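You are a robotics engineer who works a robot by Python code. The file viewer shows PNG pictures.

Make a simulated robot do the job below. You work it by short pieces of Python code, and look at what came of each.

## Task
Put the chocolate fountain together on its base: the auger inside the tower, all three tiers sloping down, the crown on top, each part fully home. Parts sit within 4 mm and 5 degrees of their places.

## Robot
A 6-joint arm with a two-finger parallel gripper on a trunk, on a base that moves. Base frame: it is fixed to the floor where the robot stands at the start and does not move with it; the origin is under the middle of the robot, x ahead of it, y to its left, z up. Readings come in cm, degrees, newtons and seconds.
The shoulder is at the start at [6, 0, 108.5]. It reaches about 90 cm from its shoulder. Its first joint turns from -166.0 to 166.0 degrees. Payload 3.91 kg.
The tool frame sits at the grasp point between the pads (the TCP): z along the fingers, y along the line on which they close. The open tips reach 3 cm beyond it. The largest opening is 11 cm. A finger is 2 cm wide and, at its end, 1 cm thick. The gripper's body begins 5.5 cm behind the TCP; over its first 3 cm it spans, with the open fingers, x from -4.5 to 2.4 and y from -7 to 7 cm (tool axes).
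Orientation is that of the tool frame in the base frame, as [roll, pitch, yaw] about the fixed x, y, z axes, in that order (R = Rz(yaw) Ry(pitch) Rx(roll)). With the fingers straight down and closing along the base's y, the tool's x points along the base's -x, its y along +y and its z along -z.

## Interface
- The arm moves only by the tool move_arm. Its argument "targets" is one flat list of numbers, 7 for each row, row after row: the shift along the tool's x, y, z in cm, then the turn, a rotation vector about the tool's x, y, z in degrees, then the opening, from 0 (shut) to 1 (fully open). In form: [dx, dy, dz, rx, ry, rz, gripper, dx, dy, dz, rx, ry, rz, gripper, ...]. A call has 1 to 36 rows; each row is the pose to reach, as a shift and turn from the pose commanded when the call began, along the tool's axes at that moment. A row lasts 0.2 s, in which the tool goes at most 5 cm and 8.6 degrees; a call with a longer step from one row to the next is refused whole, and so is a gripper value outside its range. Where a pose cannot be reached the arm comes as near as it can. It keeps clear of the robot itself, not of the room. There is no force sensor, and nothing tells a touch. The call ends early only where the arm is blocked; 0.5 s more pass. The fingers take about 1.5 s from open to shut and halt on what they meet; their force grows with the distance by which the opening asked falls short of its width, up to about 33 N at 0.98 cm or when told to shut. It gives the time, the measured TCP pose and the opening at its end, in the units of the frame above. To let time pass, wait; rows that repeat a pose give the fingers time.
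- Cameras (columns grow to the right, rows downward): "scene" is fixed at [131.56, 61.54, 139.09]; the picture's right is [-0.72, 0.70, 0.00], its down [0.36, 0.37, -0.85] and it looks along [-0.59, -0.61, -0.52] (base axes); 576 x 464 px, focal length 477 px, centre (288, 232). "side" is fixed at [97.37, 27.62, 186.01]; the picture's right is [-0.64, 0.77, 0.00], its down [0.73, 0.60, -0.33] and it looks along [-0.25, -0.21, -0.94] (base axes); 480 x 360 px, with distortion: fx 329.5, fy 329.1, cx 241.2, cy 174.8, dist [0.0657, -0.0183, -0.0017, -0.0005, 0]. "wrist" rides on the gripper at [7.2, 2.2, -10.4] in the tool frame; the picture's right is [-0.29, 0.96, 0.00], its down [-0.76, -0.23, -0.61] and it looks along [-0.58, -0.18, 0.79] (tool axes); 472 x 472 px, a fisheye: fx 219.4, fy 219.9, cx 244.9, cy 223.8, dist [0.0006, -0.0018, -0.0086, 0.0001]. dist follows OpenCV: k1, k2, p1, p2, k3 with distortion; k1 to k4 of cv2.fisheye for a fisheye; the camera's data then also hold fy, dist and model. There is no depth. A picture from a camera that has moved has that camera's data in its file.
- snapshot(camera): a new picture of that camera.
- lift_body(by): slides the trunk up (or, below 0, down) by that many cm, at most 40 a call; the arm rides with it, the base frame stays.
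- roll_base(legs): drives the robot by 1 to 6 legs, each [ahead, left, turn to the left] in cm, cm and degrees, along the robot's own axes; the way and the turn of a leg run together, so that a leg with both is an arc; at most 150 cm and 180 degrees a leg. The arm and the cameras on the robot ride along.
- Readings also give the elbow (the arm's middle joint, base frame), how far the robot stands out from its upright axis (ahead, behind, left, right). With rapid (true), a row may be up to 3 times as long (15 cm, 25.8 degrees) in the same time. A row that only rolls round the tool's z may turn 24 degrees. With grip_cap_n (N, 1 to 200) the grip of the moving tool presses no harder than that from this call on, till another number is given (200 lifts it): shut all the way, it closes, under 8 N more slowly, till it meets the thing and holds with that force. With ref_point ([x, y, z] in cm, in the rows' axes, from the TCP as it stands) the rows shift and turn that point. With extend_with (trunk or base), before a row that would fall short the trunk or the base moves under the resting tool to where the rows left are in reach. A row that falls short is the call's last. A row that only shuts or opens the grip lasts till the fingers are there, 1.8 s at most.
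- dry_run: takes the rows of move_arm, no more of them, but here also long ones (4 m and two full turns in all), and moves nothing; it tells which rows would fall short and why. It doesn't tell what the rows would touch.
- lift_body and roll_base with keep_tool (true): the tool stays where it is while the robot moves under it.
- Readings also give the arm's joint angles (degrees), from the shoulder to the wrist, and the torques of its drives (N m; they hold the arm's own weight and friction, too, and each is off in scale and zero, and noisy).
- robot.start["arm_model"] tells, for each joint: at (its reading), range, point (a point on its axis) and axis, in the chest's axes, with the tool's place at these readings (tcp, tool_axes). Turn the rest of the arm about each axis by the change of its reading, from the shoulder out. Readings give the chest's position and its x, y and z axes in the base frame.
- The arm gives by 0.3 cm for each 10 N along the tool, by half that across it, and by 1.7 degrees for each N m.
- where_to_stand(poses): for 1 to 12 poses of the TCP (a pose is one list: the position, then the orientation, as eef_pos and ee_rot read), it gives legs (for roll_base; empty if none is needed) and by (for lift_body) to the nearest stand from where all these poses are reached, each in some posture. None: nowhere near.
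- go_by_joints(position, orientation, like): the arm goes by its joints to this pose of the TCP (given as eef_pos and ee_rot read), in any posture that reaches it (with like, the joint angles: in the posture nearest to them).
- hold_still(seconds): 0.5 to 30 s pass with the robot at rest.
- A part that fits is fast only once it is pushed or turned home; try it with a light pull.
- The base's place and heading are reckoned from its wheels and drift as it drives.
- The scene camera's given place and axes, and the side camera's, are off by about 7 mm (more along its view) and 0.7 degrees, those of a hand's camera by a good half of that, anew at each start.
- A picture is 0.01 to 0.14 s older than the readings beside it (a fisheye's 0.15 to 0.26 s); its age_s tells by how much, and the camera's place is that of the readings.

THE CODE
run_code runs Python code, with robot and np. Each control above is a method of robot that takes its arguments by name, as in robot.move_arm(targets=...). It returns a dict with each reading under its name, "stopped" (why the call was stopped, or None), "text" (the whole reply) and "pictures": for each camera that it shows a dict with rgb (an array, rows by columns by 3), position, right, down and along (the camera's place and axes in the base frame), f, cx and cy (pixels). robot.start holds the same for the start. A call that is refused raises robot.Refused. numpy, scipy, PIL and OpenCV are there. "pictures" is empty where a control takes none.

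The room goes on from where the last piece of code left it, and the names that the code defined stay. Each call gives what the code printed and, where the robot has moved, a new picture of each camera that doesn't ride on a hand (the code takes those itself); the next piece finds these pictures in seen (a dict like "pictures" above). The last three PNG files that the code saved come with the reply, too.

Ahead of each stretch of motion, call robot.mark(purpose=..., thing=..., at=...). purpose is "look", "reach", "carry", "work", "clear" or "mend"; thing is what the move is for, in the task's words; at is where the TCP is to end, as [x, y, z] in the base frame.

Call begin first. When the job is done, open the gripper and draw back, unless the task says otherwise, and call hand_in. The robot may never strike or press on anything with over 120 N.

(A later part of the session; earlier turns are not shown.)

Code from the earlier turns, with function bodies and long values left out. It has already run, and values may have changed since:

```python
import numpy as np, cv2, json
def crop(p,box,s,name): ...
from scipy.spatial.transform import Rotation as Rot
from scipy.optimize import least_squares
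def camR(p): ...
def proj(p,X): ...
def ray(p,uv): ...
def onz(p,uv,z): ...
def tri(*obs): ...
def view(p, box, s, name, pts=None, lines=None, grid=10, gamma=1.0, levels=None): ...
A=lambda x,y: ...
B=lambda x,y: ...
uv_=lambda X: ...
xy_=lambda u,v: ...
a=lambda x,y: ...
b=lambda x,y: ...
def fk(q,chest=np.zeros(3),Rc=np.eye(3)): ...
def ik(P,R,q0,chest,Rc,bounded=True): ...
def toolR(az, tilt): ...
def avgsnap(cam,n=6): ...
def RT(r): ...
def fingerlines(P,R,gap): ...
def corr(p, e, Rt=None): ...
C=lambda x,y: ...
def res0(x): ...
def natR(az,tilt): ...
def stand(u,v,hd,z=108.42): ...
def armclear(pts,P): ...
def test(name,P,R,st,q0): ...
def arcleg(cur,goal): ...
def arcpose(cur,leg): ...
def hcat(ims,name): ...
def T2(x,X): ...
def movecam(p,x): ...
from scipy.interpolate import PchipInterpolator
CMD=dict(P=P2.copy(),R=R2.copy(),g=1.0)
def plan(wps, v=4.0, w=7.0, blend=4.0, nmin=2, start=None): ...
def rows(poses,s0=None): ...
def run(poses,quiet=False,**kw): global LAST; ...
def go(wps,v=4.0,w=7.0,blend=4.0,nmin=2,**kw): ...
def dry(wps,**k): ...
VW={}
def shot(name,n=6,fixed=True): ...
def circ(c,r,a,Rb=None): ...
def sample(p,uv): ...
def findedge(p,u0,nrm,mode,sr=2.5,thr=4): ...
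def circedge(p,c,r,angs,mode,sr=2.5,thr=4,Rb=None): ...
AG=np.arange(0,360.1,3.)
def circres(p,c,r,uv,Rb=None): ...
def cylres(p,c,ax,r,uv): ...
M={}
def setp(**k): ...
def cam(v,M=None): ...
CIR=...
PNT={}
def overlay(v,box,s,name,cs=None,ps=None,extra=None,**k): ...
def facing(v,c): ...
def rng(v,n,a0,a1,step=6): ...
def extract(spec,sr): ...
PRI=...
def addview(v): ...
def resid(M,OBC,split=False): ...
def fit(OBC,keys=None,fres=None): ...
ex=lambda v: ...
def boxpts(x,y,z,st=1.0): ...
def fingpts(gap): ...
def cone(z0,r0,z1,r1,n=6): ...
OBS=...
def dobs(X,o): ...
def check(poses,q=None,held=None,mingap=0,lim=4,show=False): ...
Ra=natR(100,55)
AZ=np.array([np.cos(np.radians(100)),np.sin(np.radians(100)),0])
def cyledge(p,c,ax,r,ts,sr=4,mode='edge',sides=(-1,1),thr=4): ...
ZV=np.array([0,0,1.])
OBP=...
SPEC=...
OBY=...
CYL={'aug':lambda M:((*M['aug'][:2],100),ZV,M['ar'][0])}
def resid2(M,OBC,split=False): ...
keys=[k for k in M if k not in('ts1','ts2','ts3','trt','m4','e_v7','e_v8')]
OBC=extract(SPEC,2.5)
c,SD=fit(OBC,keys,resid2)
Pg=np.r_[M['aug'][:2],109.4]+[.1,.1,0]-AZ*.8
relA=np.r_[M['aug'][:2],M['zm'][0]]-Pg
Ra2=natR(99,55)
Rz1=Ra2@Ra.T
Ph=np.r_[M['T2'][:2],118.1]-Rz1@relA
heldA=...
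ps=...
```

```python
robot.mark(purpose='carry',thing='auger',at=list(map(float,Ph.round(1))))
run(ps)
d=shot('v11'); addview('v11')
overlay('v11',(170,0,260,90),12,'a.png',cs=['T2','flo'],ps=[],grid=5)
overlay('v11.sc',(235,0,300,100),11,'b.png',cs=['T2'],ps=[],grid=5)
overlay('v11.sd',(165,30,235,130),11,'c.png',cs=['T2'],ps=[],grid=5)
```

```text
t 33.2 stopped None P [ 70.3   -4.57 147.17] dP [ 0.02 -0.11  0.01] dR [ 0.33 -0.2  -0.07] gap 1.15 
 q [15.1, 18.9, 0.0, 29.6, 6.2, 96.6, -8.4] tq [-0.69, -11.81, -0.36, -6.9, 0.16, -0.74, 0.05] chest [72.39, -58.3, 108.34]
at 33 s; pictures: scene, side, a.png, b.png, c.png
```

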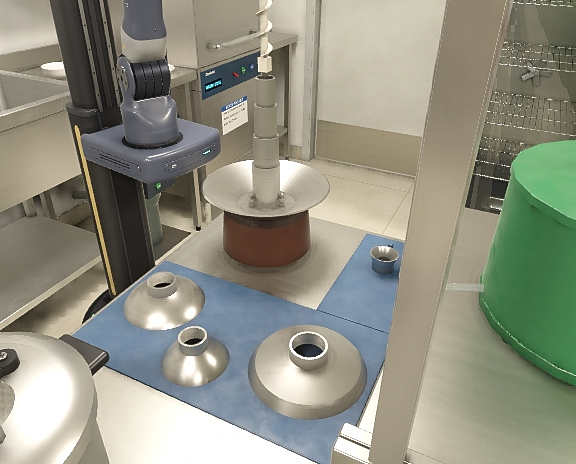

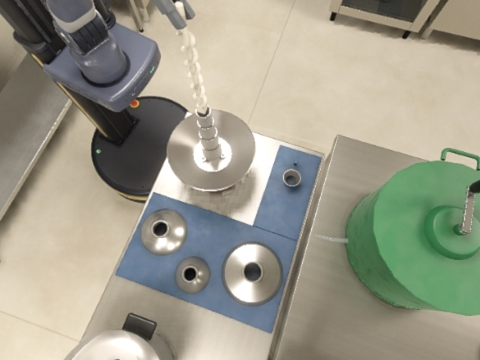

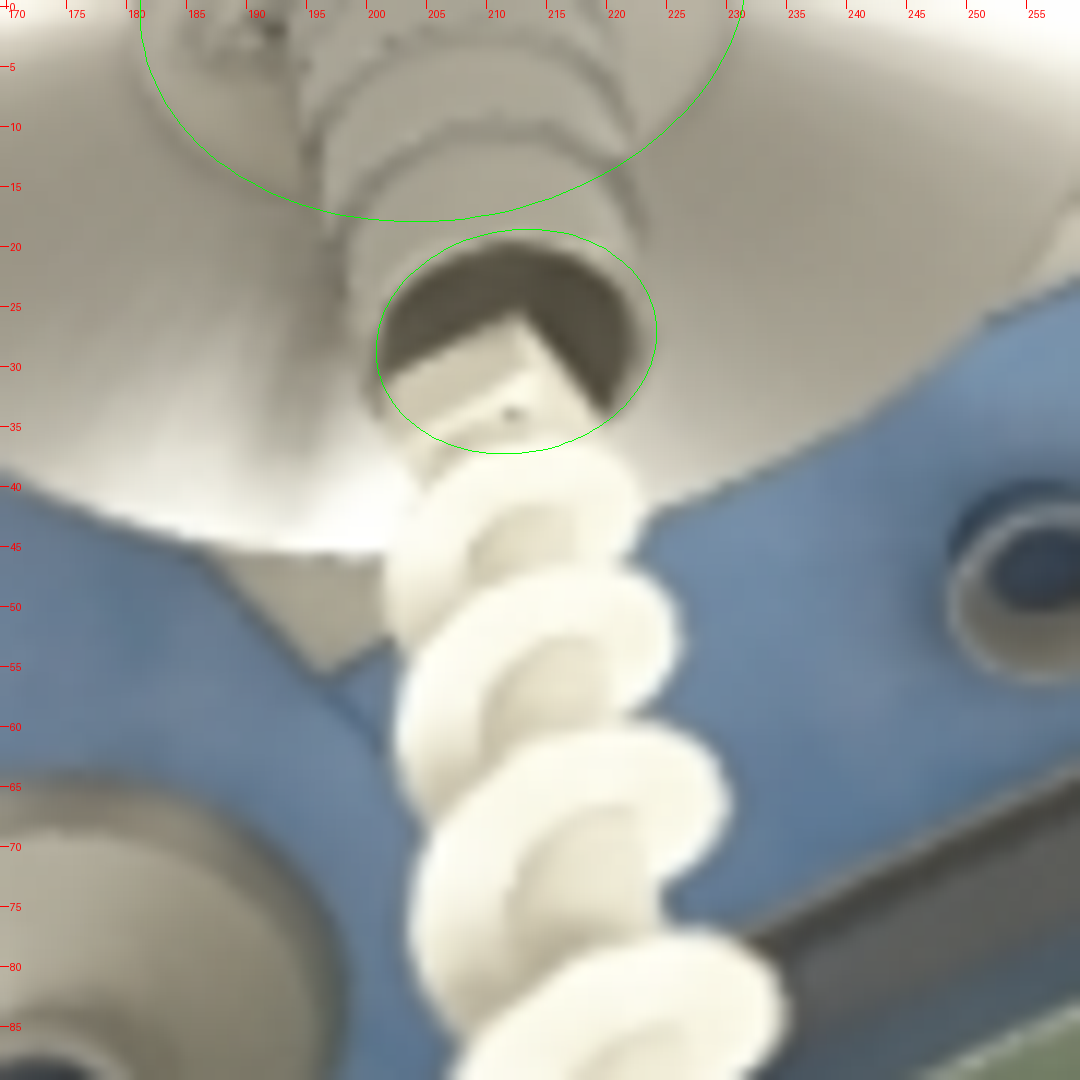

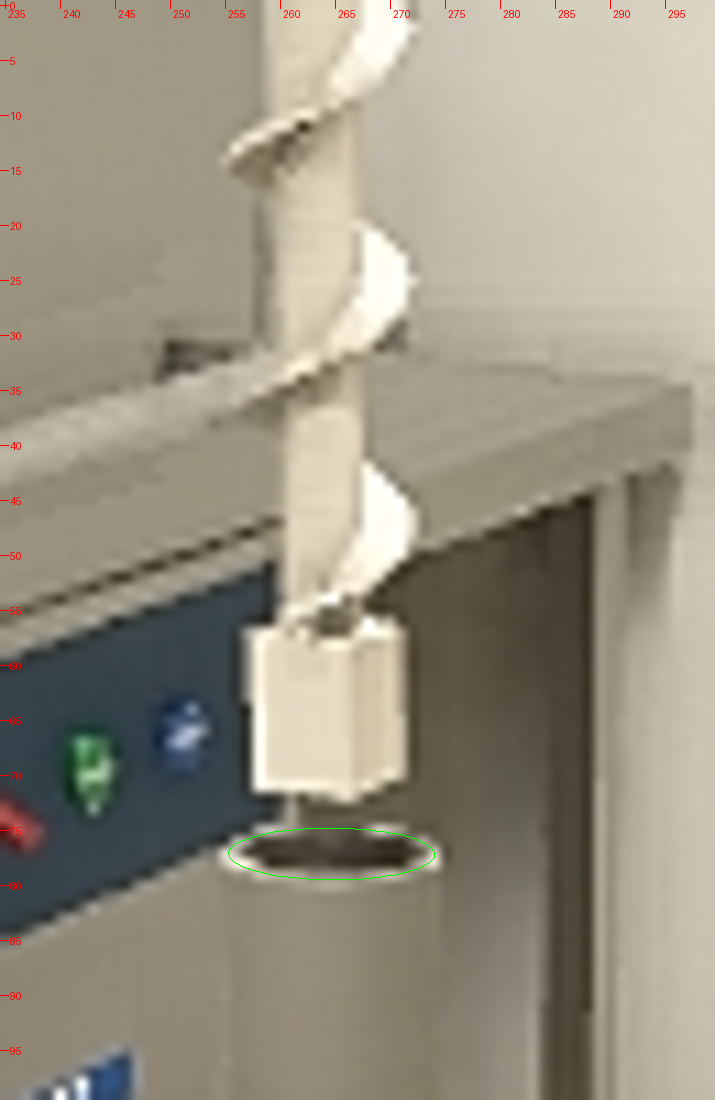

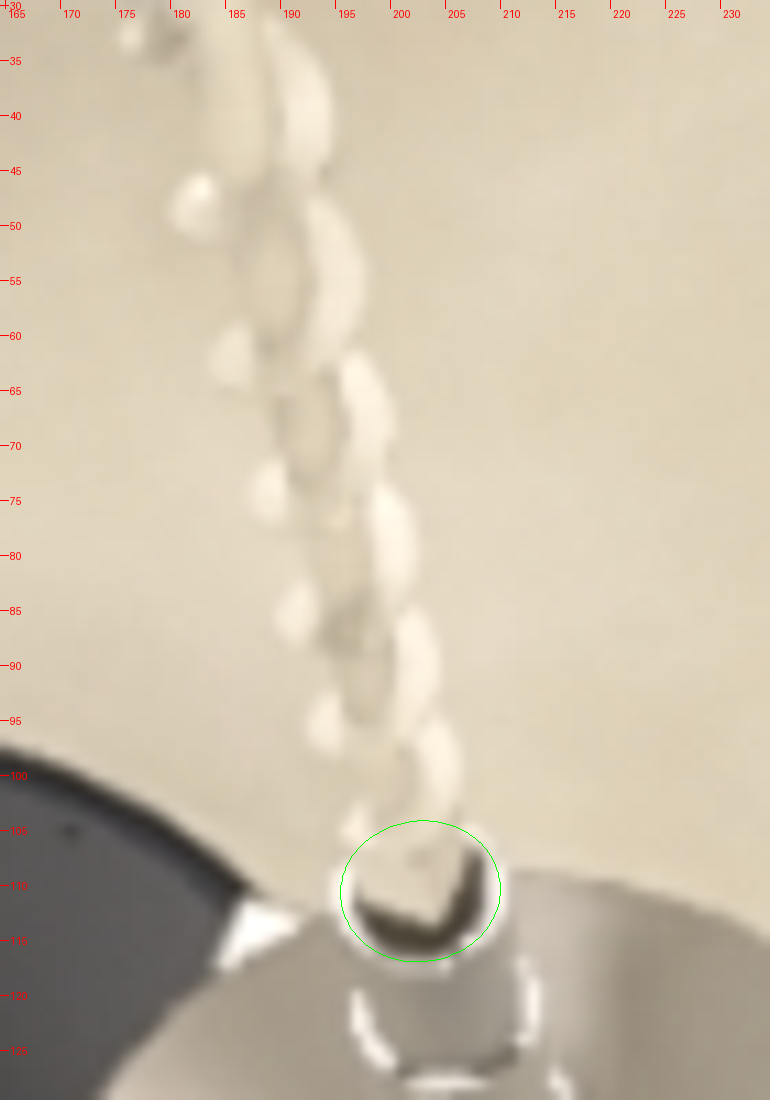

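```python
setp(S2=(*M['T2'][:2],118.1,24),bore=1.6)
for k in range(4): PNT['s2%d'%k]=(lambda k:lambda M:circ(M['S2'][:3],M['sock'][0]/2**.5,M['S2'][3]+45+90*k)[0])(k)
CIR['bore']=lambda M:(M['T2'],M['bore'][0])
PRI['e_v11']=(np.zeros(6),[.1,.1,.1,.18,.18,.18])
OBP+=[('v11','s22',(212.7,25.3),.4),('v11','s23',(201.3,31.2),.5),('sc','s23',(257.4,71.3),.5),('sc','s20',(266.6,72.3),.4),('sc','s21',(271.4,70.4),.5),('sd','s20',(204.6,113.9),.4),('sd','s23',(196.7,111.5),.6),('v11','m2',(196.5,56.0),.6)]
SPEC+=[('v11','bore',(-100,100,10),'up'),('v11','crown',(0,350,15),'ridge'),('v11','rim',(130,165,4),'edge'),('v11','rim',(195,230,4),'edge'),('v11','big',(0,350,15),'ridge'),('v11','mid',(0,350,15),'ridge'),('v11','small',(0,350,15),'ridge')]
OBC=extract(SPEC,2.2); c,SD=fit(OBC,['S2','bore','e_v11','T2'],resid2)
for k in ['S2','bore','e_v11','T2','F']: print(k,M[k].round(2),SD[k].round(2))
print([(n,o.round(1)) for n,o in resid2(M,OBC,True) if ':s2' in n])
# tilt of the auger in the hand: socket and stem in the wrist picture
p=cam('v11'); top=M['S2'][:3]+[0,0,24.7]
uv=cyledge(p,top,ZV,.65,np.arange(0,1.6,.2),5); print(uv.round(1))
L=[proj(p,circ(M['S2'][:3]+[0,0,z],1.45,AG)) for z in (6,14,22)]+[proj(p,circ(M['S2'][:3]+[0,0,z],.65,AG)) for z in (25,29.4)]
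view(p,(170,0,300,260),4.4,'a.png',lines=L,pts=uv)
p=cam('v11.sd'); L=[proj(p,circ(M['S2'][:3]+[0,0,z],1.45,AG)) for z in (6,14,22)]+[proj(p,circ(M['S2'][:3]+[0,0,z],.65,AG)) for z in (25,29.4)]
view(p,(150,0,235,130),9,'b.png',lines=L)
```

```text
S2 [ 70.34  -3.47 118.07  22.22] [0.05 0.06 0.05 2.14]
bore [1.56] [0.03]
e_v11 [-0.06  0.01  0.09 -0.01  0.1  -0.01] [0.07 0.07 0.1  0.07 0.07 0.07]
T2 [ 70.08  -3.72 116.89] [0.04 0.04 0.03]
F [70.09 -3.75] [70.09 -3.75]
[('v11:s22', array([-0.2,  0.2])), ('v11:s23', array([1.3, 0.6])), ('sc:s23', array([ 0.5, -0. ])), ('sc:s20', array([-0.7,  0.5])), ('sc:s21', array([-0.8,  0. ])), ('sd:s20', array([-0.6, -0.5])), ('sd:s23', array([ 0.8, -0.2]))]
[[224.2 166.5]
 [225.1 168.8]
 [225.6 171.2]
 [226.1 173.6]
 [226.1 176.1]
 [226.6 178.6]
 [222.  181.9]
 [227.2 183.8]
 [243.2 163.2]
 [244.2 165.4]
 [244.3 167.9]
 [245.6 170.1]
 [245.3 172.7]
 [245.4 175.3]
 [248.3 177.3]
 [245.6 180.5]]
at 33 s; pictures: a.png, b.png
```

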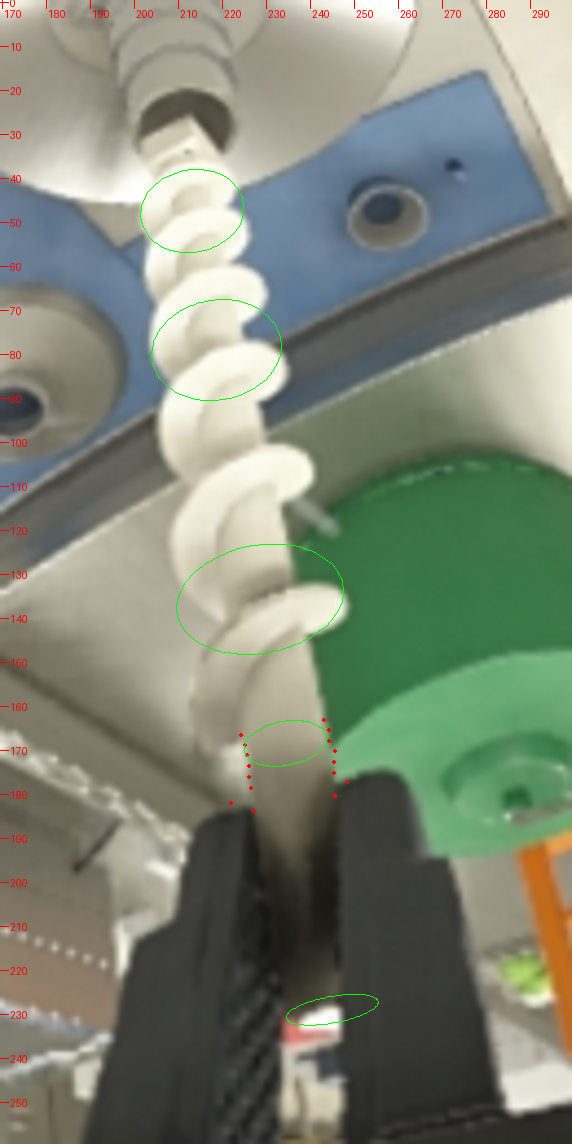

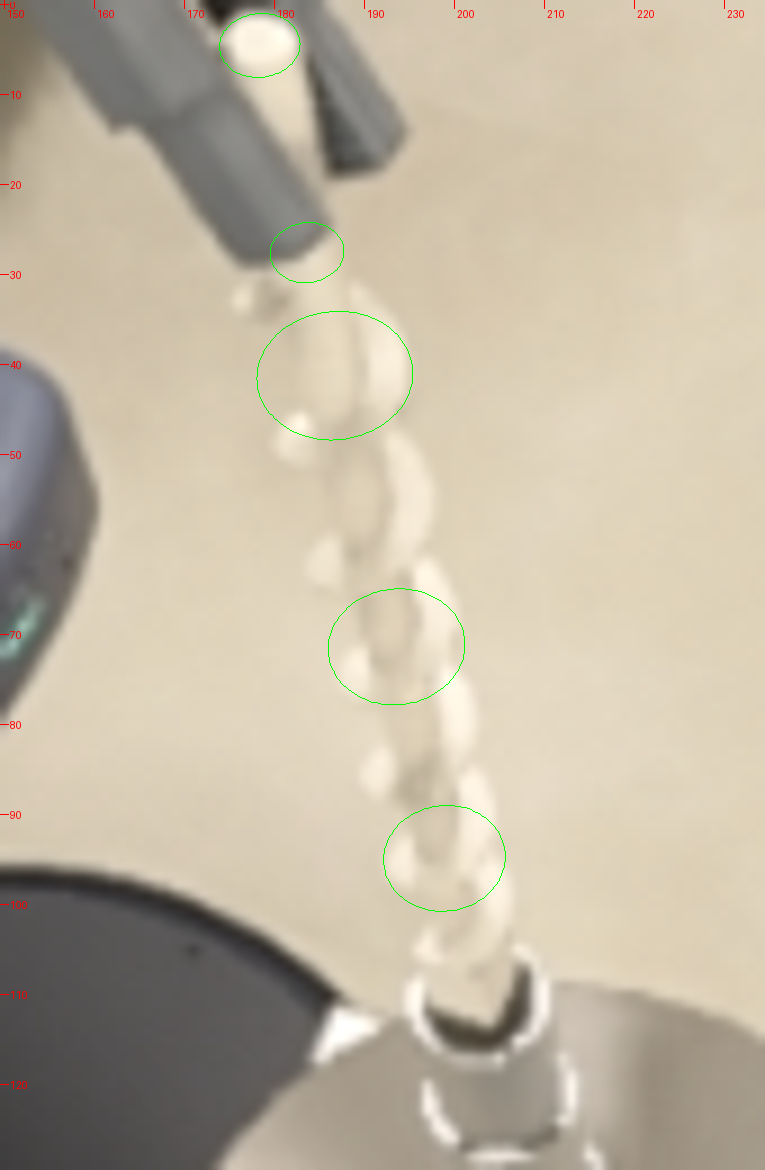

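```python
Ra3=Rot.from_rotvec([-.3,.2,.3],degrees=True).as_matrix()@Ra2
Pc=CMD['P']+[-.15,-.10,0]
robot.mark(purpose='carry',thing='auger',at=list(map(float,(Pc+[0,0,-27]).round(1))))
run([(Pc+[0,0,-z],Ra3,0) for z in (.3,.9,1.8,2.6,3.1)])
d=shot('v12'); addview('v12')
i1=overlay('v12',(185,10,240,65),12,None,cs=['bore'],ps=[],grid=5)
i2=overlay('v12.sc',(240,30,290,90),11,None,cs=['T2'],ps=[],grid=5)
hcat([i1,i2],'a.png')
overlay('v12.sd',(180,70,225,125),14,'b.png',cs=['T2'],ps=[],grid=5)
```

```text
t 34.5 stopped None P [ 70.21  -5.   144.17] dP [ 0.08 -0.44  0.11] dR [0.26 0.04 0.27] gap 1.15 
 q [15.1, 14.9, 0.0, 40.8, 6.7, 89.9, -9.4] tq [-1.07, -11.32, -0.56, -8.1, 0.12, -0.58, 0.04] chest [72.39, -58.31, 108.34]
at 35 s; pictures: scene, side, a.png, b.png
```

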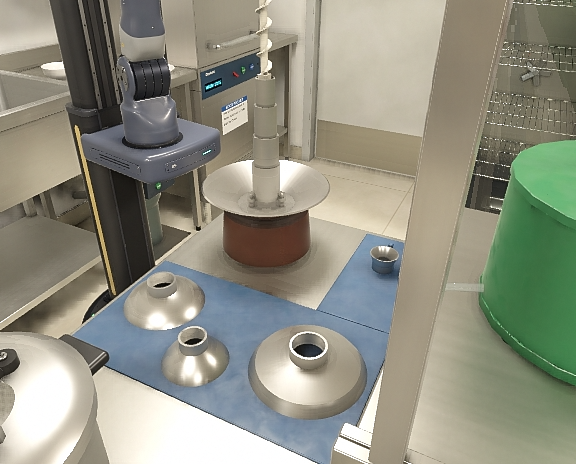

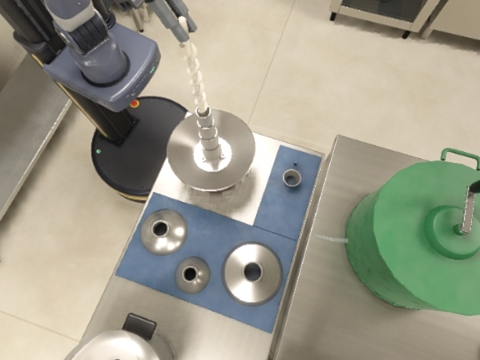

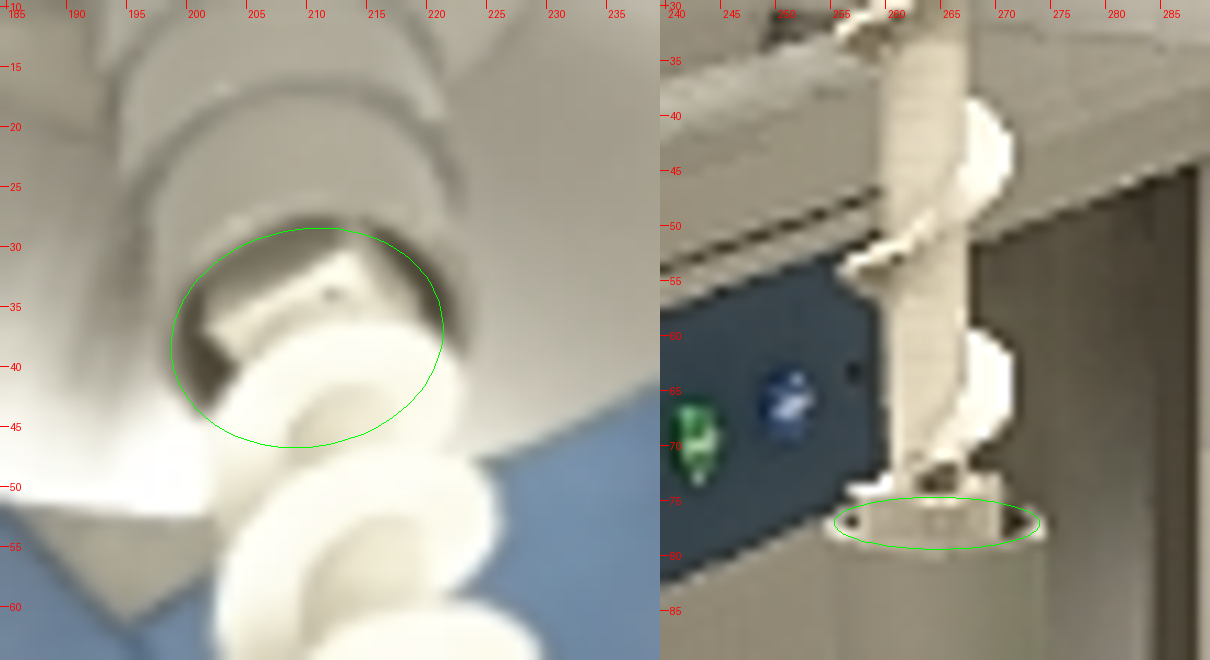

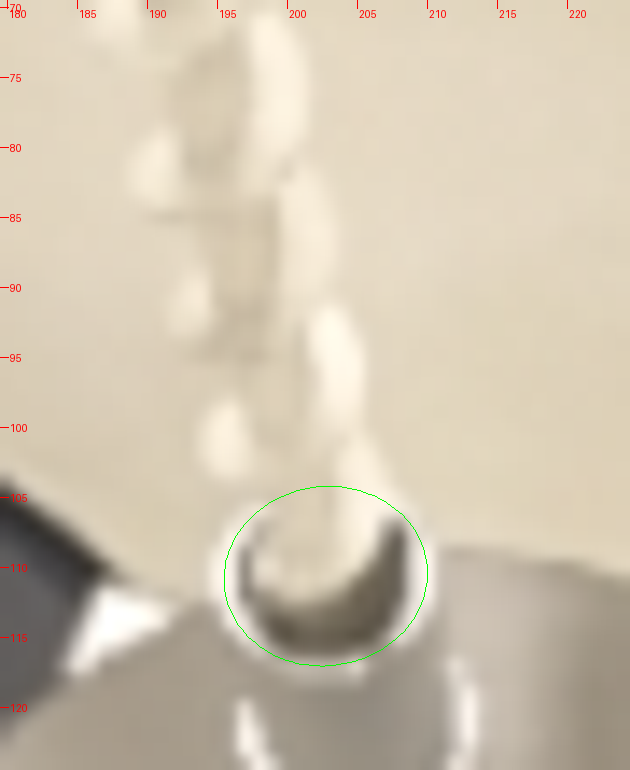

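```python
def local(v,obs,key,x0,mk,spec,sig=(.12,.2),extra=None):
    # refine view pose on known rims, plus free object parameters
    M['e_'+v]=np.zeros(6); M[key]=np.array(x0,float)
    for sr in (2.8,1.8):
        oc=extract(spec,sr)
        def f(N,_):
            r=[N['e_'+v]/np.array([sig[0]]*3+[sig[1]]*3)]
            for vv,n,uv in oc: r.append(circres(cam(vv,N),*CIR[n](N),uv)/(0.35*max(1,np.sqrt(len(uv)/8))))
            for vv,k,u,s_ in obs: r.append((proj(cam(vv,N),mk(N,k))[0]-u)/s_)
            if extra: r.append(extra(N))
            return np.concatenate(r)
        c,SD=fit(None,['e_'+v,key],f)
    print('cost',round(c,1),'e',M['e_'+v].round(2),key,M[key].round(2),SD[key].round(2)); return oc
mk=lambda N,k:circ(N['S3'][:3],N['sock'][0]/2**.5,N['S3'][3]+45+90*k)[0]
uvs=cyledge(cam('v12.sc'),(*M['T2'][:2],0),ZV,.65,np.arange(118.3,120.5,.3),2,sides=(-1,1)); print(uvs.round(1))
sp=[('v12','bore',(-110,110,10),'up'),('v12','crown',(0,350,15),'ridge'),('v12','rim',(130,165,4),'edge'),('v12','rim',(195,230,4),'edge'),('v12','big',(0,350,15),'ridge'),('v12','mid',(0,350,15),'ridge'),('v12','small',(0,350,15),'ridge')]
oc=local('v12',[('v12',2,(213.4,30.2),.4),('v12',3,(201.3,36.8),.4),('sc',1,(270.8,72.3),.6)],'S3',(*M['T2'][:2],117.5,23),mk,sp,extra=lambda N:np.r_[(N['S3'][2]-117.5)/.1,(proj(cam('sc'),N['S3'][:3]+[0,0,1])[0,0]-263.9)/.4])
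print(M['T2'].round(2))
```

```text
[[269.8  69.1]
 [266.7  65.7]
 [267.6  64. ]
 [267.5  62.3]
 [267.5  58.8]
 [267.4  57.1]
 [260.4  69.1]
 [260.4  67.4]
 [260.   65.7]
 [260.1  64. ]
 [260.1  62.2]
 [259.9  60.5]
 [259.9  58.8]
 [259.4  57. ]]
cost 23.4 e [ 0.09  0.12  0.33 -0.17 -0.01 -0.02] S3 [ 70.12  -3.84 117.59  20.42] [0.06 0.06 0.09 3.48]
[ 70.08  -3.72 116.89]
at 35 s; pictures: none, as the robot has not moved
```

```python
Pc=CMD['P']+[-.03,.1,0]
zs=[.2,.6,1.2,2,3.1,4.5,6.2,8.2,10.2,12.2,14.2,16.2,18,19.4,20.3,20.8]
ps=[(Pc+[0,0,-z],Ra3,0) for z in zs]; check(ps,mingap=1.2)
r=run(ps); print(r['text'] if r['stopped'] else '')
d=shot('v13'); addview('v13')
i1=overlay('v13',(160,60,320,280),4,None,cs=['bore'],ps=[],grid=10)
i2=overlay('v13.sc',(225,0,305,220),4,None,cs=['T2'],ps=[],grid=10)
hcat([i1,i2],'a.png')
```

```text
16 rows, ik err 0.0 max dq 4.5 end q [ 15.  10.  83.   8.  53. -14.] {('fing', 'tower'): (3.26, 15)}
t 38.0 stopped None P [ 70.13  -4.73 123.09] dP [ 0.03 -0.27 -0.17] dR [ 0.08 -0.07  0.31] gap 1.15 
 q [15.0, 9.2, 0.0, 84.3, 8.4, 52.4, -14.4] tq [0.03, -10.87, -0.57, -8.47, 0.35, -0.68, -0.03] chest [72.39, -58.31, 108.34]
at 38 s; pictures: scene, side, a.png
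```

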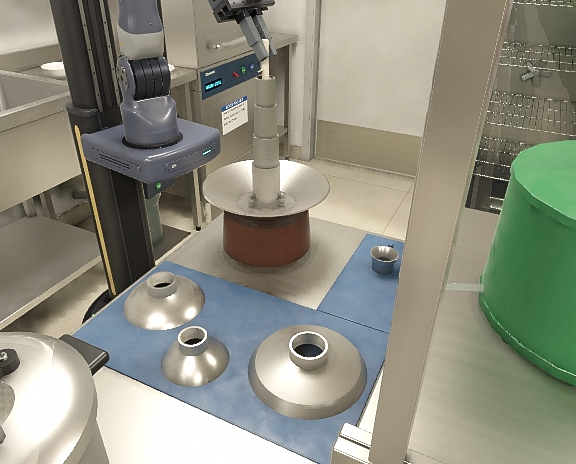

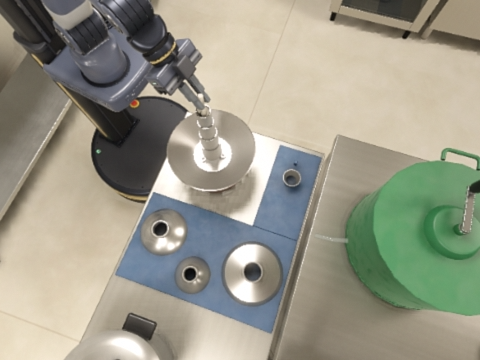

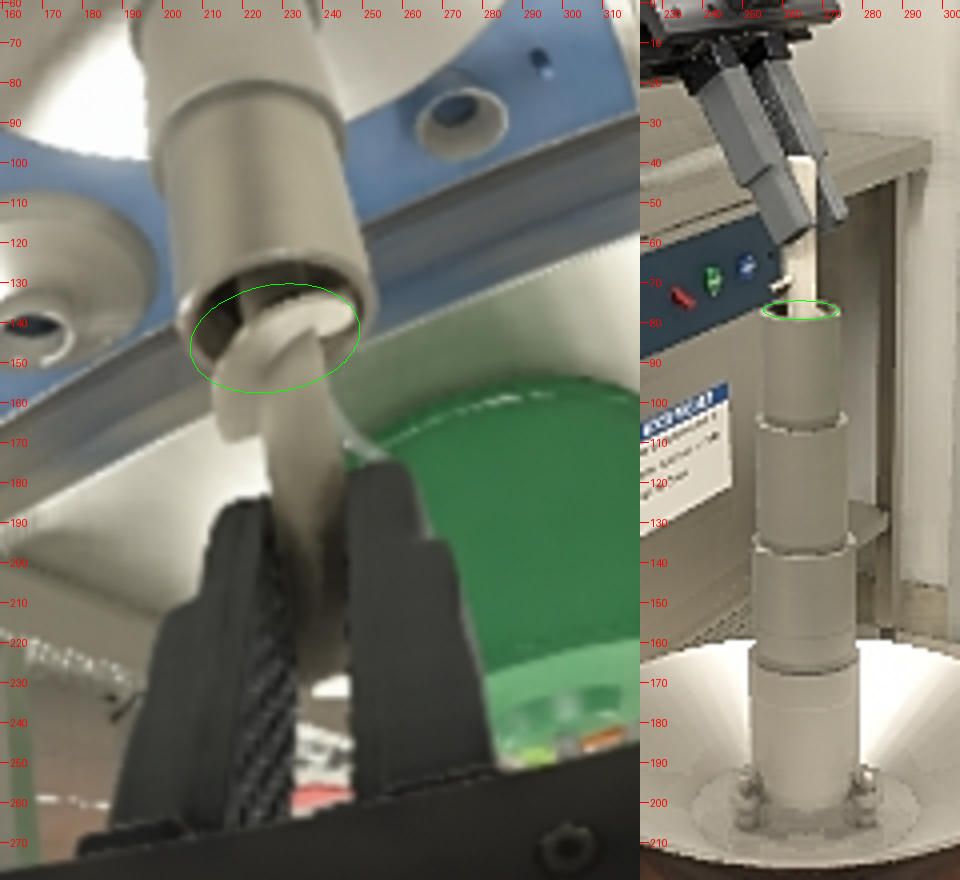

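```python
sp=[('v13','bore',(-110,110,10),'up'),('v13','crown',(0,350,15),'ridge'),('v13','rim',(130,160,4),'edge'),('v13','rim',(200,240,4),'edge'),('v13','big',(0,350,15),'ridge'),('v13','mid',(0,350,15),'ridge'),('v13','small',(0,350,15),'ridge')]
M['e_v13']=np.array([0,.1,.25,0,0,0.])
def vfit(v,spec,sig=(.15,.2),srs=(3.5,2)):
    if 'e_'+v not in M: M['e_'+v]=np.zeros(6)
    for sr in srs:
        oc=extract(spec,sr)
        def f(N,_):
            r=[N['e_'+v]/np.array([sig[0]]*3+[sig[1]]*3)]
            for vv,n,uv in oc: r.append(circres(cam(vv,N),*CIR[n](N),uv)/(0.35*max(1,np.sqrt(len(uv)/8))))
            return np.concatenate(r)
        c,SD=fit(None,['e_'+v],f)
    d=VW[v]; e=M['e_'+v]; D=Rot.from_rotvec(e[3:],degrees=True).as_matrix(); o=np.array(d['w']['position'])
    Pt=o+e[:3]+D@(d['P']-o)
    print(v,'cost',round(c,1),'e',e.round(2),SD['e_'+v].round(2),'TCP by camera',Pt.round(2)); return oc,Pt,D@d['R']
oc,Pt,Rt=vfit('v13',sp)
sp10=[('v10','crown',(0,350,10),'ridge'),('v10','big',(0,350,15),'ridge'),('v10','bigb',(-100,100,6),'blue')]
oc,Pt10,Rt10=vfit('v10',sp10)
Pc=CMD['P'].copy()
robot.mark(purpose='work',thing='auger',at=list(map(float,(Pc+[0,0,-3]).round(1))))
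r=run([(Pc+[0,0,-z],Ra3,0) for z in (.3,.6,.9,1.2,1.5,1.8)])
d=shot('v14'); addview('v14')
i1=overlay('v14',(160,80,320,280),4,None,cs=['bore'],ps=[],grid=10)
i2=overlay('v14.sc',(225,0,305,220),4,None,cs=['T2'],ps=[],grid=10)
hcat([i1,i2],'a.png')
```

```text
v13 cost 23.0 e [ 0.11  0.1   0.43  0.05  0.06 -0.07] [0.03 0.05 0.05 0.04 0.04 0.06] TCP by camera [ 70.25  -4.63 123.53]
v10 cost 2.4 e [-0.07 -0.07  0.04 -0.02 -0.08 -0.11] [0.07 0.09 0.11 0.16 0.13 0.08] TCP by camera [ 51.78  15.15 109.51]
t 39.5 stopped None P [ 70.16  -4.78 121.45] dP [ 0.06 -0.32 -0.01] dR [ 0.09 -0.15  0.26] gap 1.16 
 q [15.0, 9.6, 0.0, 86.8, 8.7, 49.5, -15.0] tq [-0.81, -10.1, -0.58, -8.47, 0.28, -0.59, 0.07] chest [72.39, -58.31, 108.34]
at 40 s; pictures: scene, side, a.png
```

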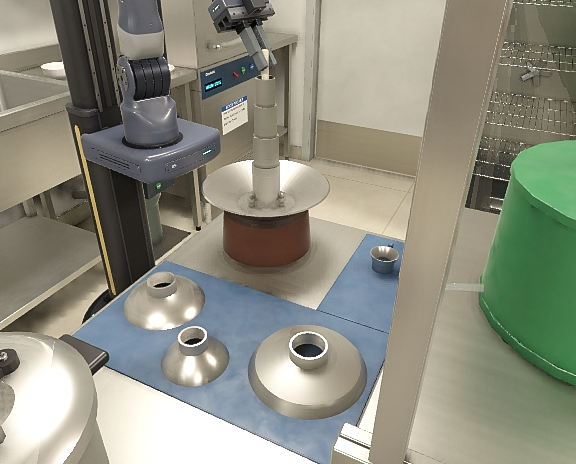

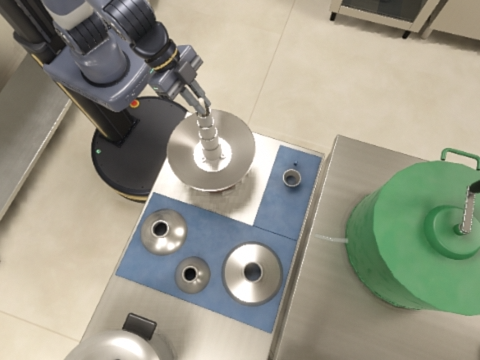

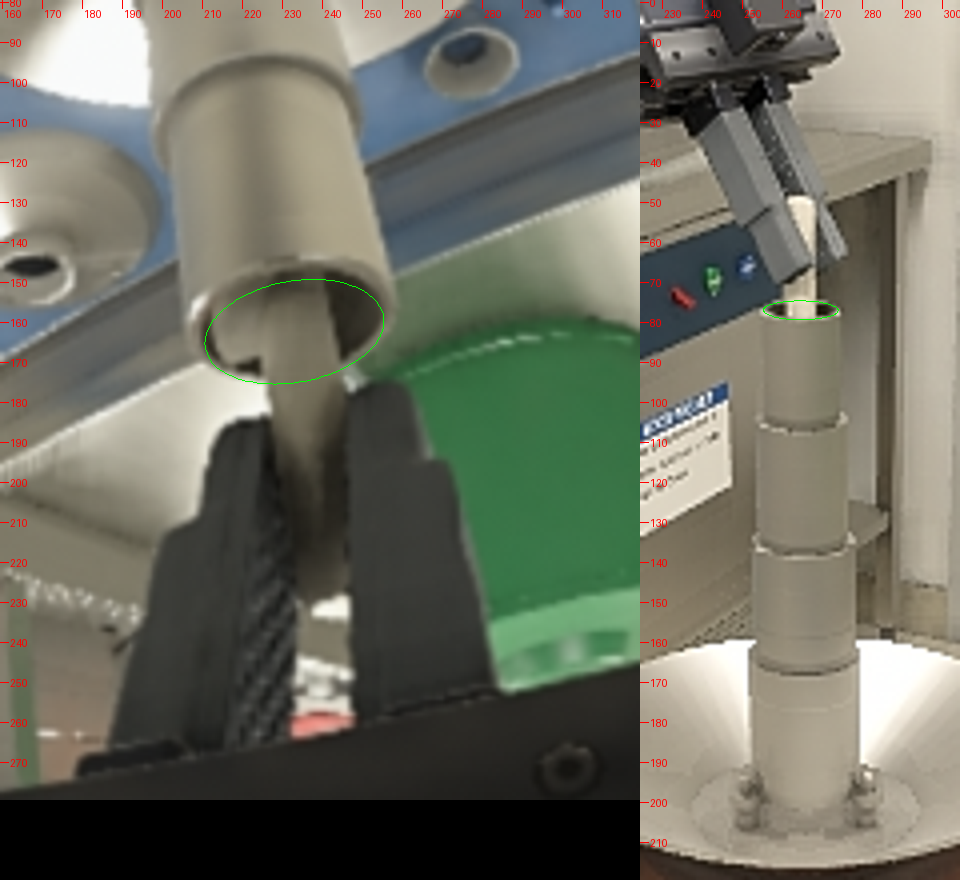

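```python
Pc=CMD['P'].copy()
robot.mark(purpose='work',thing='auger',at=list(map(float,(Pc+[0,0,-1.5]).round(1))))
r=run([(Pc+[0,0,-z],Ra3,0) for z in (.3,.6,.9,1.15,1.35,1.55)])
d=shot('v15'); addview('v15')
i1=overlay('v15',(180,120,300,260),5.5,None,cs=['bore'],ps=[],grid=10)
i2=overlay('v15.sc',(240,30,290,90),12,None,cs=['T2'],ps=[],grid=5)
hcat([i1,i2],'a.png')
hcat([overlay(v+'.sc',(240,180,292,216),9,None,cs=[],ps=[],grid=5,levels=(80,220)) for v in ('v13','v14','v15')],'b.png')
```

```text
t 40.9 stopped None P [ 70.25  -4.63 120.07] dP [ 0.15 -0.17  0.16] dR [ 0.09 -0.15  0.26] gap 1.16 
 q [15.1, 10.3, 0.0, 88.3, 9.1, 47.5, -15.6] tq [-0.47, -9.24, -0.57, -6.54, -0.01, -0.47, 0.04] chest [72.34, -58.22, 108.55]
at 41 s; pictures: scene, side, a.png, b.png
```

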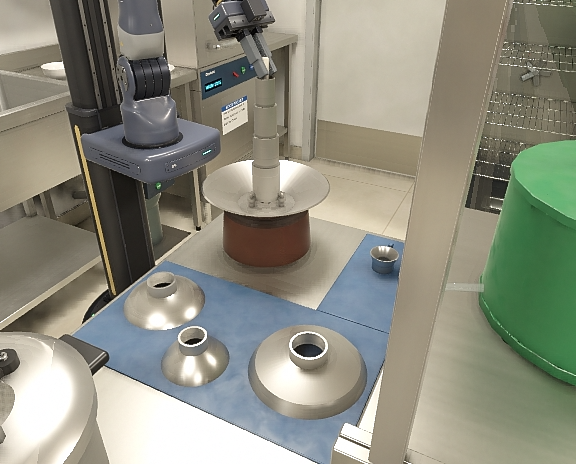

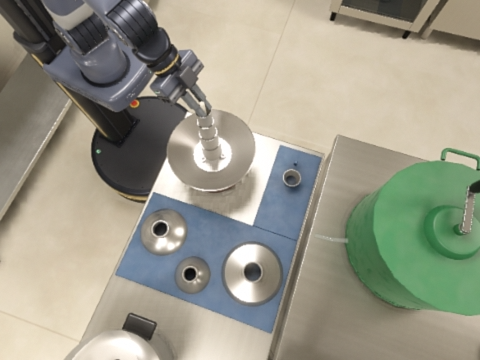

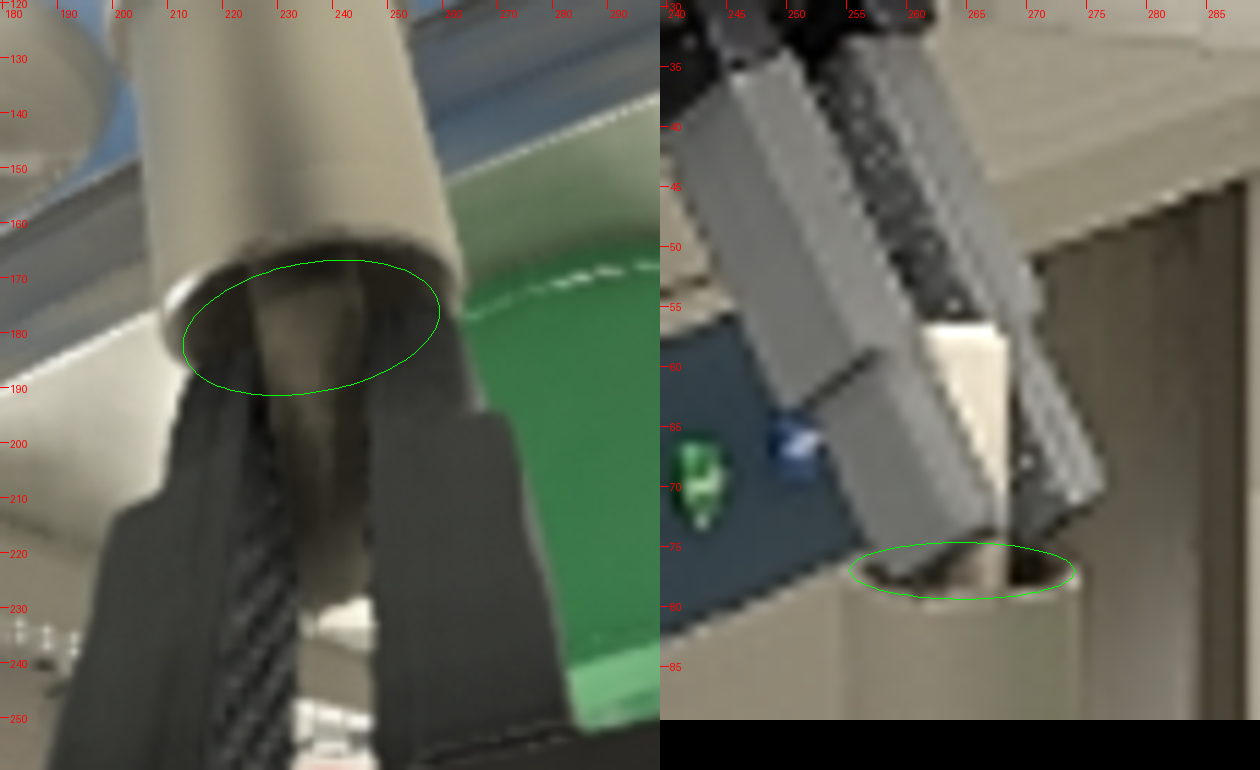

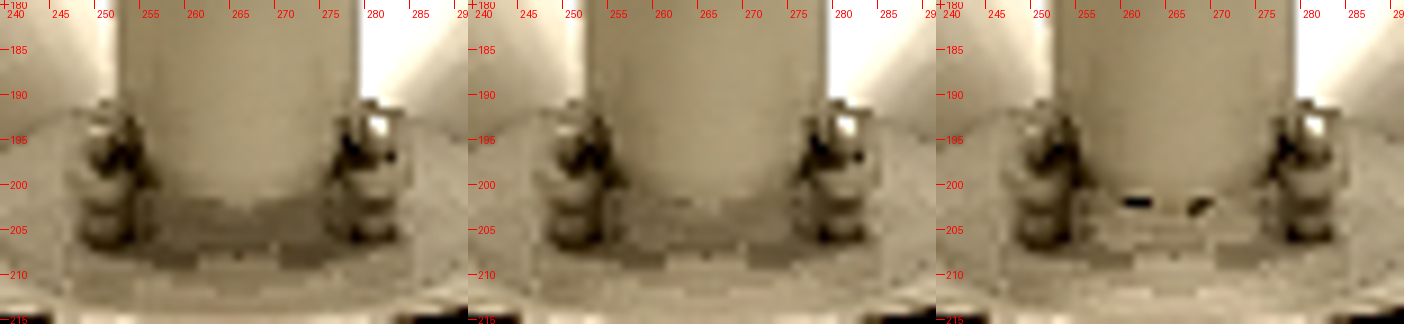

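```python
def zon(p,uv,xy):
    d=ray(p,uv)[0]; o=np.array(p['position']); t=(np.array(xy)-o[:2])@d[:2]/(d[:2]@d[:2]); return (o+t*d).round(2)
print('auger top',zon(cam('sc'),(264.6,57.0),M['F']),'length',M['aug'][2]-M['zm'][0])
OBS['auger']=(M['F'],[(110,120.7,.7)])
def oriR(az,tilt,roll): return natR(az,tilt)@Rot.from_euler('z',roll,degrees=True).as_matrix()
def spline(keys,g=None,v=4.2,w=7.6,ease=2.0,R0=None):
    # keys: rows of x,y,z,az,tilt,roll,g ; smooth curve, evenly timed
    K=np.array(keys,float); u=np.r_[0,np.cumsum(np.maximum(np.linalg.norm(np.diff(K[:,:3],axis=0),axis=1)/v,np.linalg.norm(np.diff(K[:,3:6],axis=0),axis=1)/w))]
    f=PchipInterpolator(u,K); uu=np.linspace(0,u[-1],400); F=f(uu); Rs=Rot.from_matrix([oriR(*x[3:6]) for x in F])
    ds=np.maximum(np.linalg.norm(np.diff(F[:,:3],axis=0),axis=1)/v,np.degrees((Rs[1:]*Rs[:-1].inv()).magnitude())/w); T=np.r_[0,np.cumsum(ds)]
    n=int(np.ceil(T[-1]+ease)); k=np.arange(n)+.5; sp=np.minimum(1,np.minimum(k,n-k)/ease); ts=np.cumsum(sp)/sp.sum()*T[-1]
    return [(x[:3],oriR(*x[3:6]),float(np.clip(x[6],0,1))) for x in f(np.interp(ts,T,uu))]
def azv(a_): return np.array([np.cos(np.radians(a_)),np.sin(np.radians(a_)),0])
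Pc=CMD['P'].copy()
Ppre=np.r_[M['big'][:2],86.3]-azv(97)*1.5+np.array([0,0,3.5])-azv(97)*5
for sg in (1,-1):
    ps=spline([(*(Pc+[0,0,.4]),99.3,55,0,.4),(*(Pc+[1.5,-3,5.5]),99,53,sg*8,.45),(85,-3,122,100,45,sg*65,.6),(90,12,103,99,35,sg*135,.8),(*Ppre,97,30,sg*180,.8)])
    Q=check(ps,show=sg==1)
```

```text
auger top [ 70.05  -3.72 120.4 ] length 29.420880903950433
27 rows, ik err 0.0 max dq 5.6 end q [32. 74. 50. 94. 23. 72.] {('fing', 'tower'): (1.25, 0), ('fing', 'auger'): (1.53, 0), ('fing', 'big'): (3.72, 26)}
[[ 15.   9.  88.   8.  49. -14.]
 [ 16.   6.  87.   9.  52. -11.]
 [ 18.   3.  87.  11.  53.  -7.]
 [ 22.   4.  88.  14.  52.  -5.]
 [ 25.   5.  88.  18.  51.  -2.]
 [ 29.   6.  87.  21.  50.  -0.]
 [ 32.   8.  87.  25.  50.   2.]
 [ 35.  10.  86.  28.  49.   5.]
 [ 37.  12.  85.  31.  48.   9.]
 [ 38.  14.  85.  33.  47.  13.]
 [ 39.  16.  84.  36.  46.  18.]
 [ 39.  18.  84.  38.  44.  22.]
 [ 39.  21.  84.  42.  41.  25.]
 [ 40.  25.  83.  46.  39.  28.]
 [ 39.  29.  82.  50.  36.  31.]
 [ 39.  33.  81.  55.  34.  33.]
 [ 39.  37.  79.  60.  32.  36.]
 [ 38.  41.  77.  65.  30.  38.]
 [ 38.  46.  75.  70.  29.  40.]
 [ 37.  49.  72.  75.  28.  43.]
 [ 37.  53.  70.  79.  27.  47.]
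 [ 36.  57.  67.  83.  26.  51.]
 [ 35.  61.  63.  86.  25.  55.]
 [ 34.  65.  59.  89.  24.  60.]
 [ 33.  70.  55.  92.  24.  66.]
 [ 33.  73.  51.  93.  23.  71.]
 [ 32.  74.  50.  94.  23.  72.]]
27 rows, ik err 6.65 max dq 93.2 end q [  32.   74.   50.  -87.  -23. -108.] {('fing', 'tower'): (1.23, 0), ('fing', 'auger'): (1.53, 0), ('fing', 'big'): (3.72, 26)}
at 41 s; pictures: none, as the robot has not moved
```

```python
robot.mark(purpose='clear',thing='auger',at=list(map(float,(Pc+[0,0,.4]).round(1))))
run([(Pc+[0,0,.2],Ra3,0.1),(Pc+[0,0,.4],Ra3,0.3),(Pc+[0,0,.4],Ra3,.4)])
ps=spline([(*(Pc+[0,0,.4]),99.3,55,0,.4),(*(Pc+[1.5,-3,5.5]),99,53,8,.45),(85,-3,122,100,45,65,.6),(90,12,103,99,35,135,.8),(*Ppre,97,30,180,.8)])
print(robot.dry_run(targets=rows(ps))['text'])
robot.mark(purpose='reach',thing='large tier',at=list(map(float,Ppre.round(1))))
r=run(ps)
d=shot('v16'); addview('v16')
overlay('v16',(0,0,472,300),2.7,'a.png',cs=['big','bigb','crown','small','mid'],ps=['m2'])
view(cam('v16.sc'),(150,40,400,430),3,'b.png')
```

```text
t 41.9 stopped None P [ 70.18  -4.69 120.27] dP [ 0.08 -0.23 -0.04] dR [0.36 0.06 0.27] gap 4.36 
 q [15.1, 10.1, 0.0, 88.2, 9.2, 47.7, -15.6] tq [-0.9, -9.71, -0.59, -8.0, 0.16, -0.57, 0.05] chest [72.35, -58.2, 108.54]
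would fall short: row 27 (row 27: joint 6 at its end (1 is at the shoulder); short by 0.2 cm and 68.0 degrees; another posture of the arm reaches the last pose; with extend_with the robot looks for a place from which the rows are in reach)
t 48.4 stopped None P [89.09 22.05 89.65] dP [ 0.22 -0.03 -0.15] dR [ 0.18  0.17 -0.04] gap 8.78 
 q [32.7, 74.1, 0.0, 50.0, 93.6, 23.0, 72.3] tq [-0.66, -24.97, -0.63, -6.55, 0.5, 0.32, -0.05] chest [72.39, -58.17, 108.54]
at 48 s; pictures: scene, side, a.png, b.png
```

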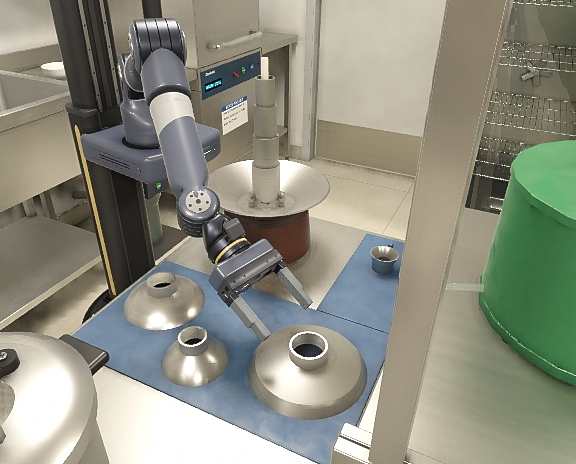

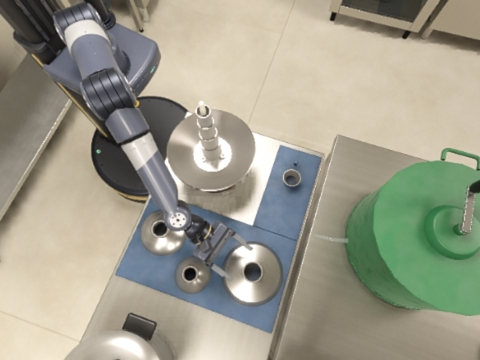

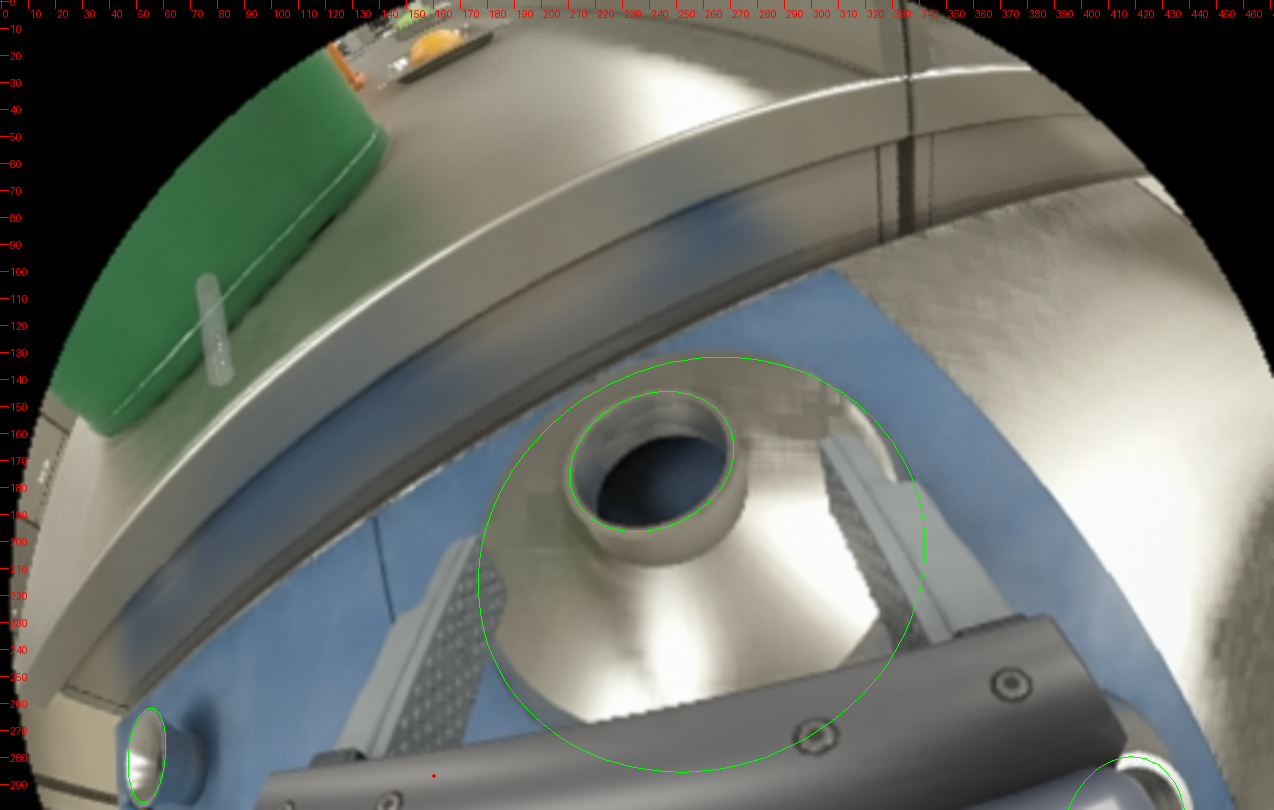

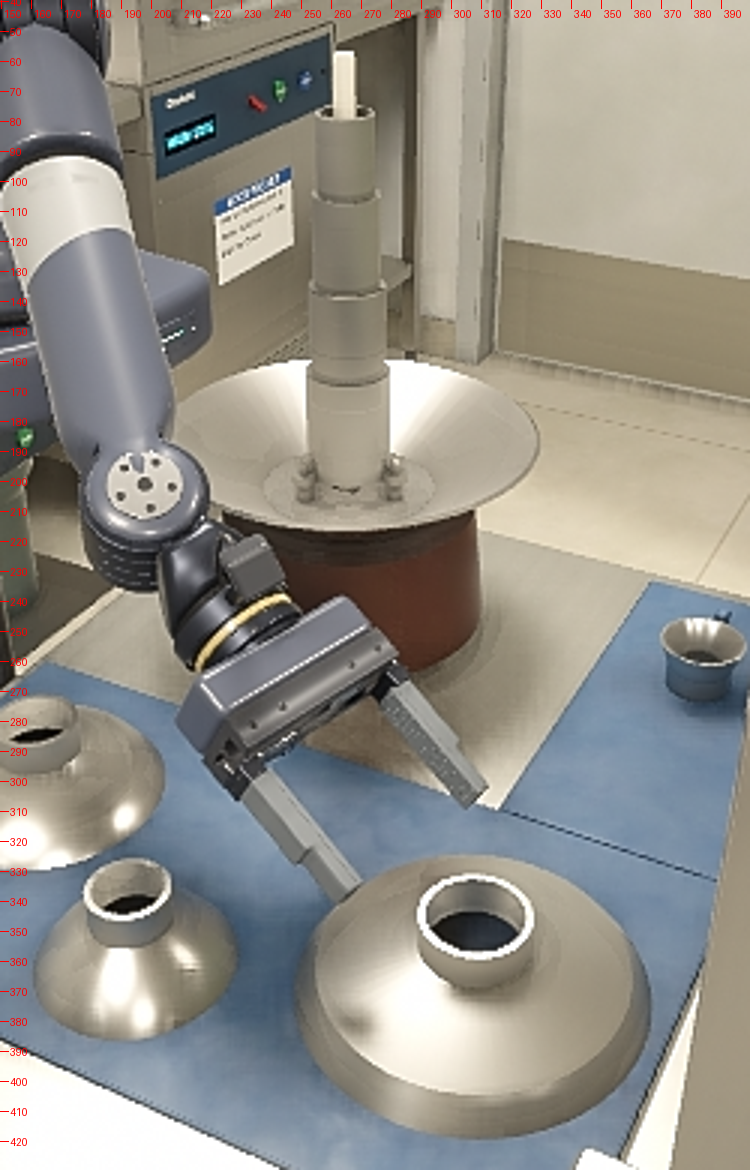

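```python
p=cam('v16'); c=M['big']
L=[proj(p,circ(c[:3],r_,AG)) for r_ in (2.6,2.95)]+[proj(p,circ((c[0],c[1],83.7),r_,AG)) for r_ in (2.6,2.95)]
i1=view(p,(195,130,290,220),7,None,lines=L,grid=10); i2=view(p,(195,130,290,220),7,None,grid=10,levels=(40,200)); hcat([i1,i2],'a.png')
p=cam('sc')
L=[proj(p,circ(c[:3],r_,AG)) for r_ in (2.6,2.95)]+[proj(p,circ((c[0],c[1],83.7),r_,AG)) for r_ in (2.6,2.95)]
view(p,(280,322,335,375),14,'b.png',lines=L,grid=5)
p=cam('v16.sc')
for z0,z1,r_ in ((113,116.4,1.85),(106.5,111,2.15),(100.8,105,2.5),(96.5,99.3,2.85)):
    uv=cyledge(p,(*M['F'],0),ZV,r_,np.arange(z0,z1,.3),2); 
    s=least_squares(lambda x:cylres(p,(M['F'][0]-.745*x[0],M['F'][1]+.667*x[0],100),ZV,x[1],uv),[0,r_],loss='soft_l1',f_scale=.3); print(z0,s.x.round(2))
```

```text
113 [-0.02  1.83]
106.5 [-0.04  2.18]
100.8 [0.03 2.58]
96.5 [-0.01  2.86]
at 48 s; pictures: a.png, b.png
```

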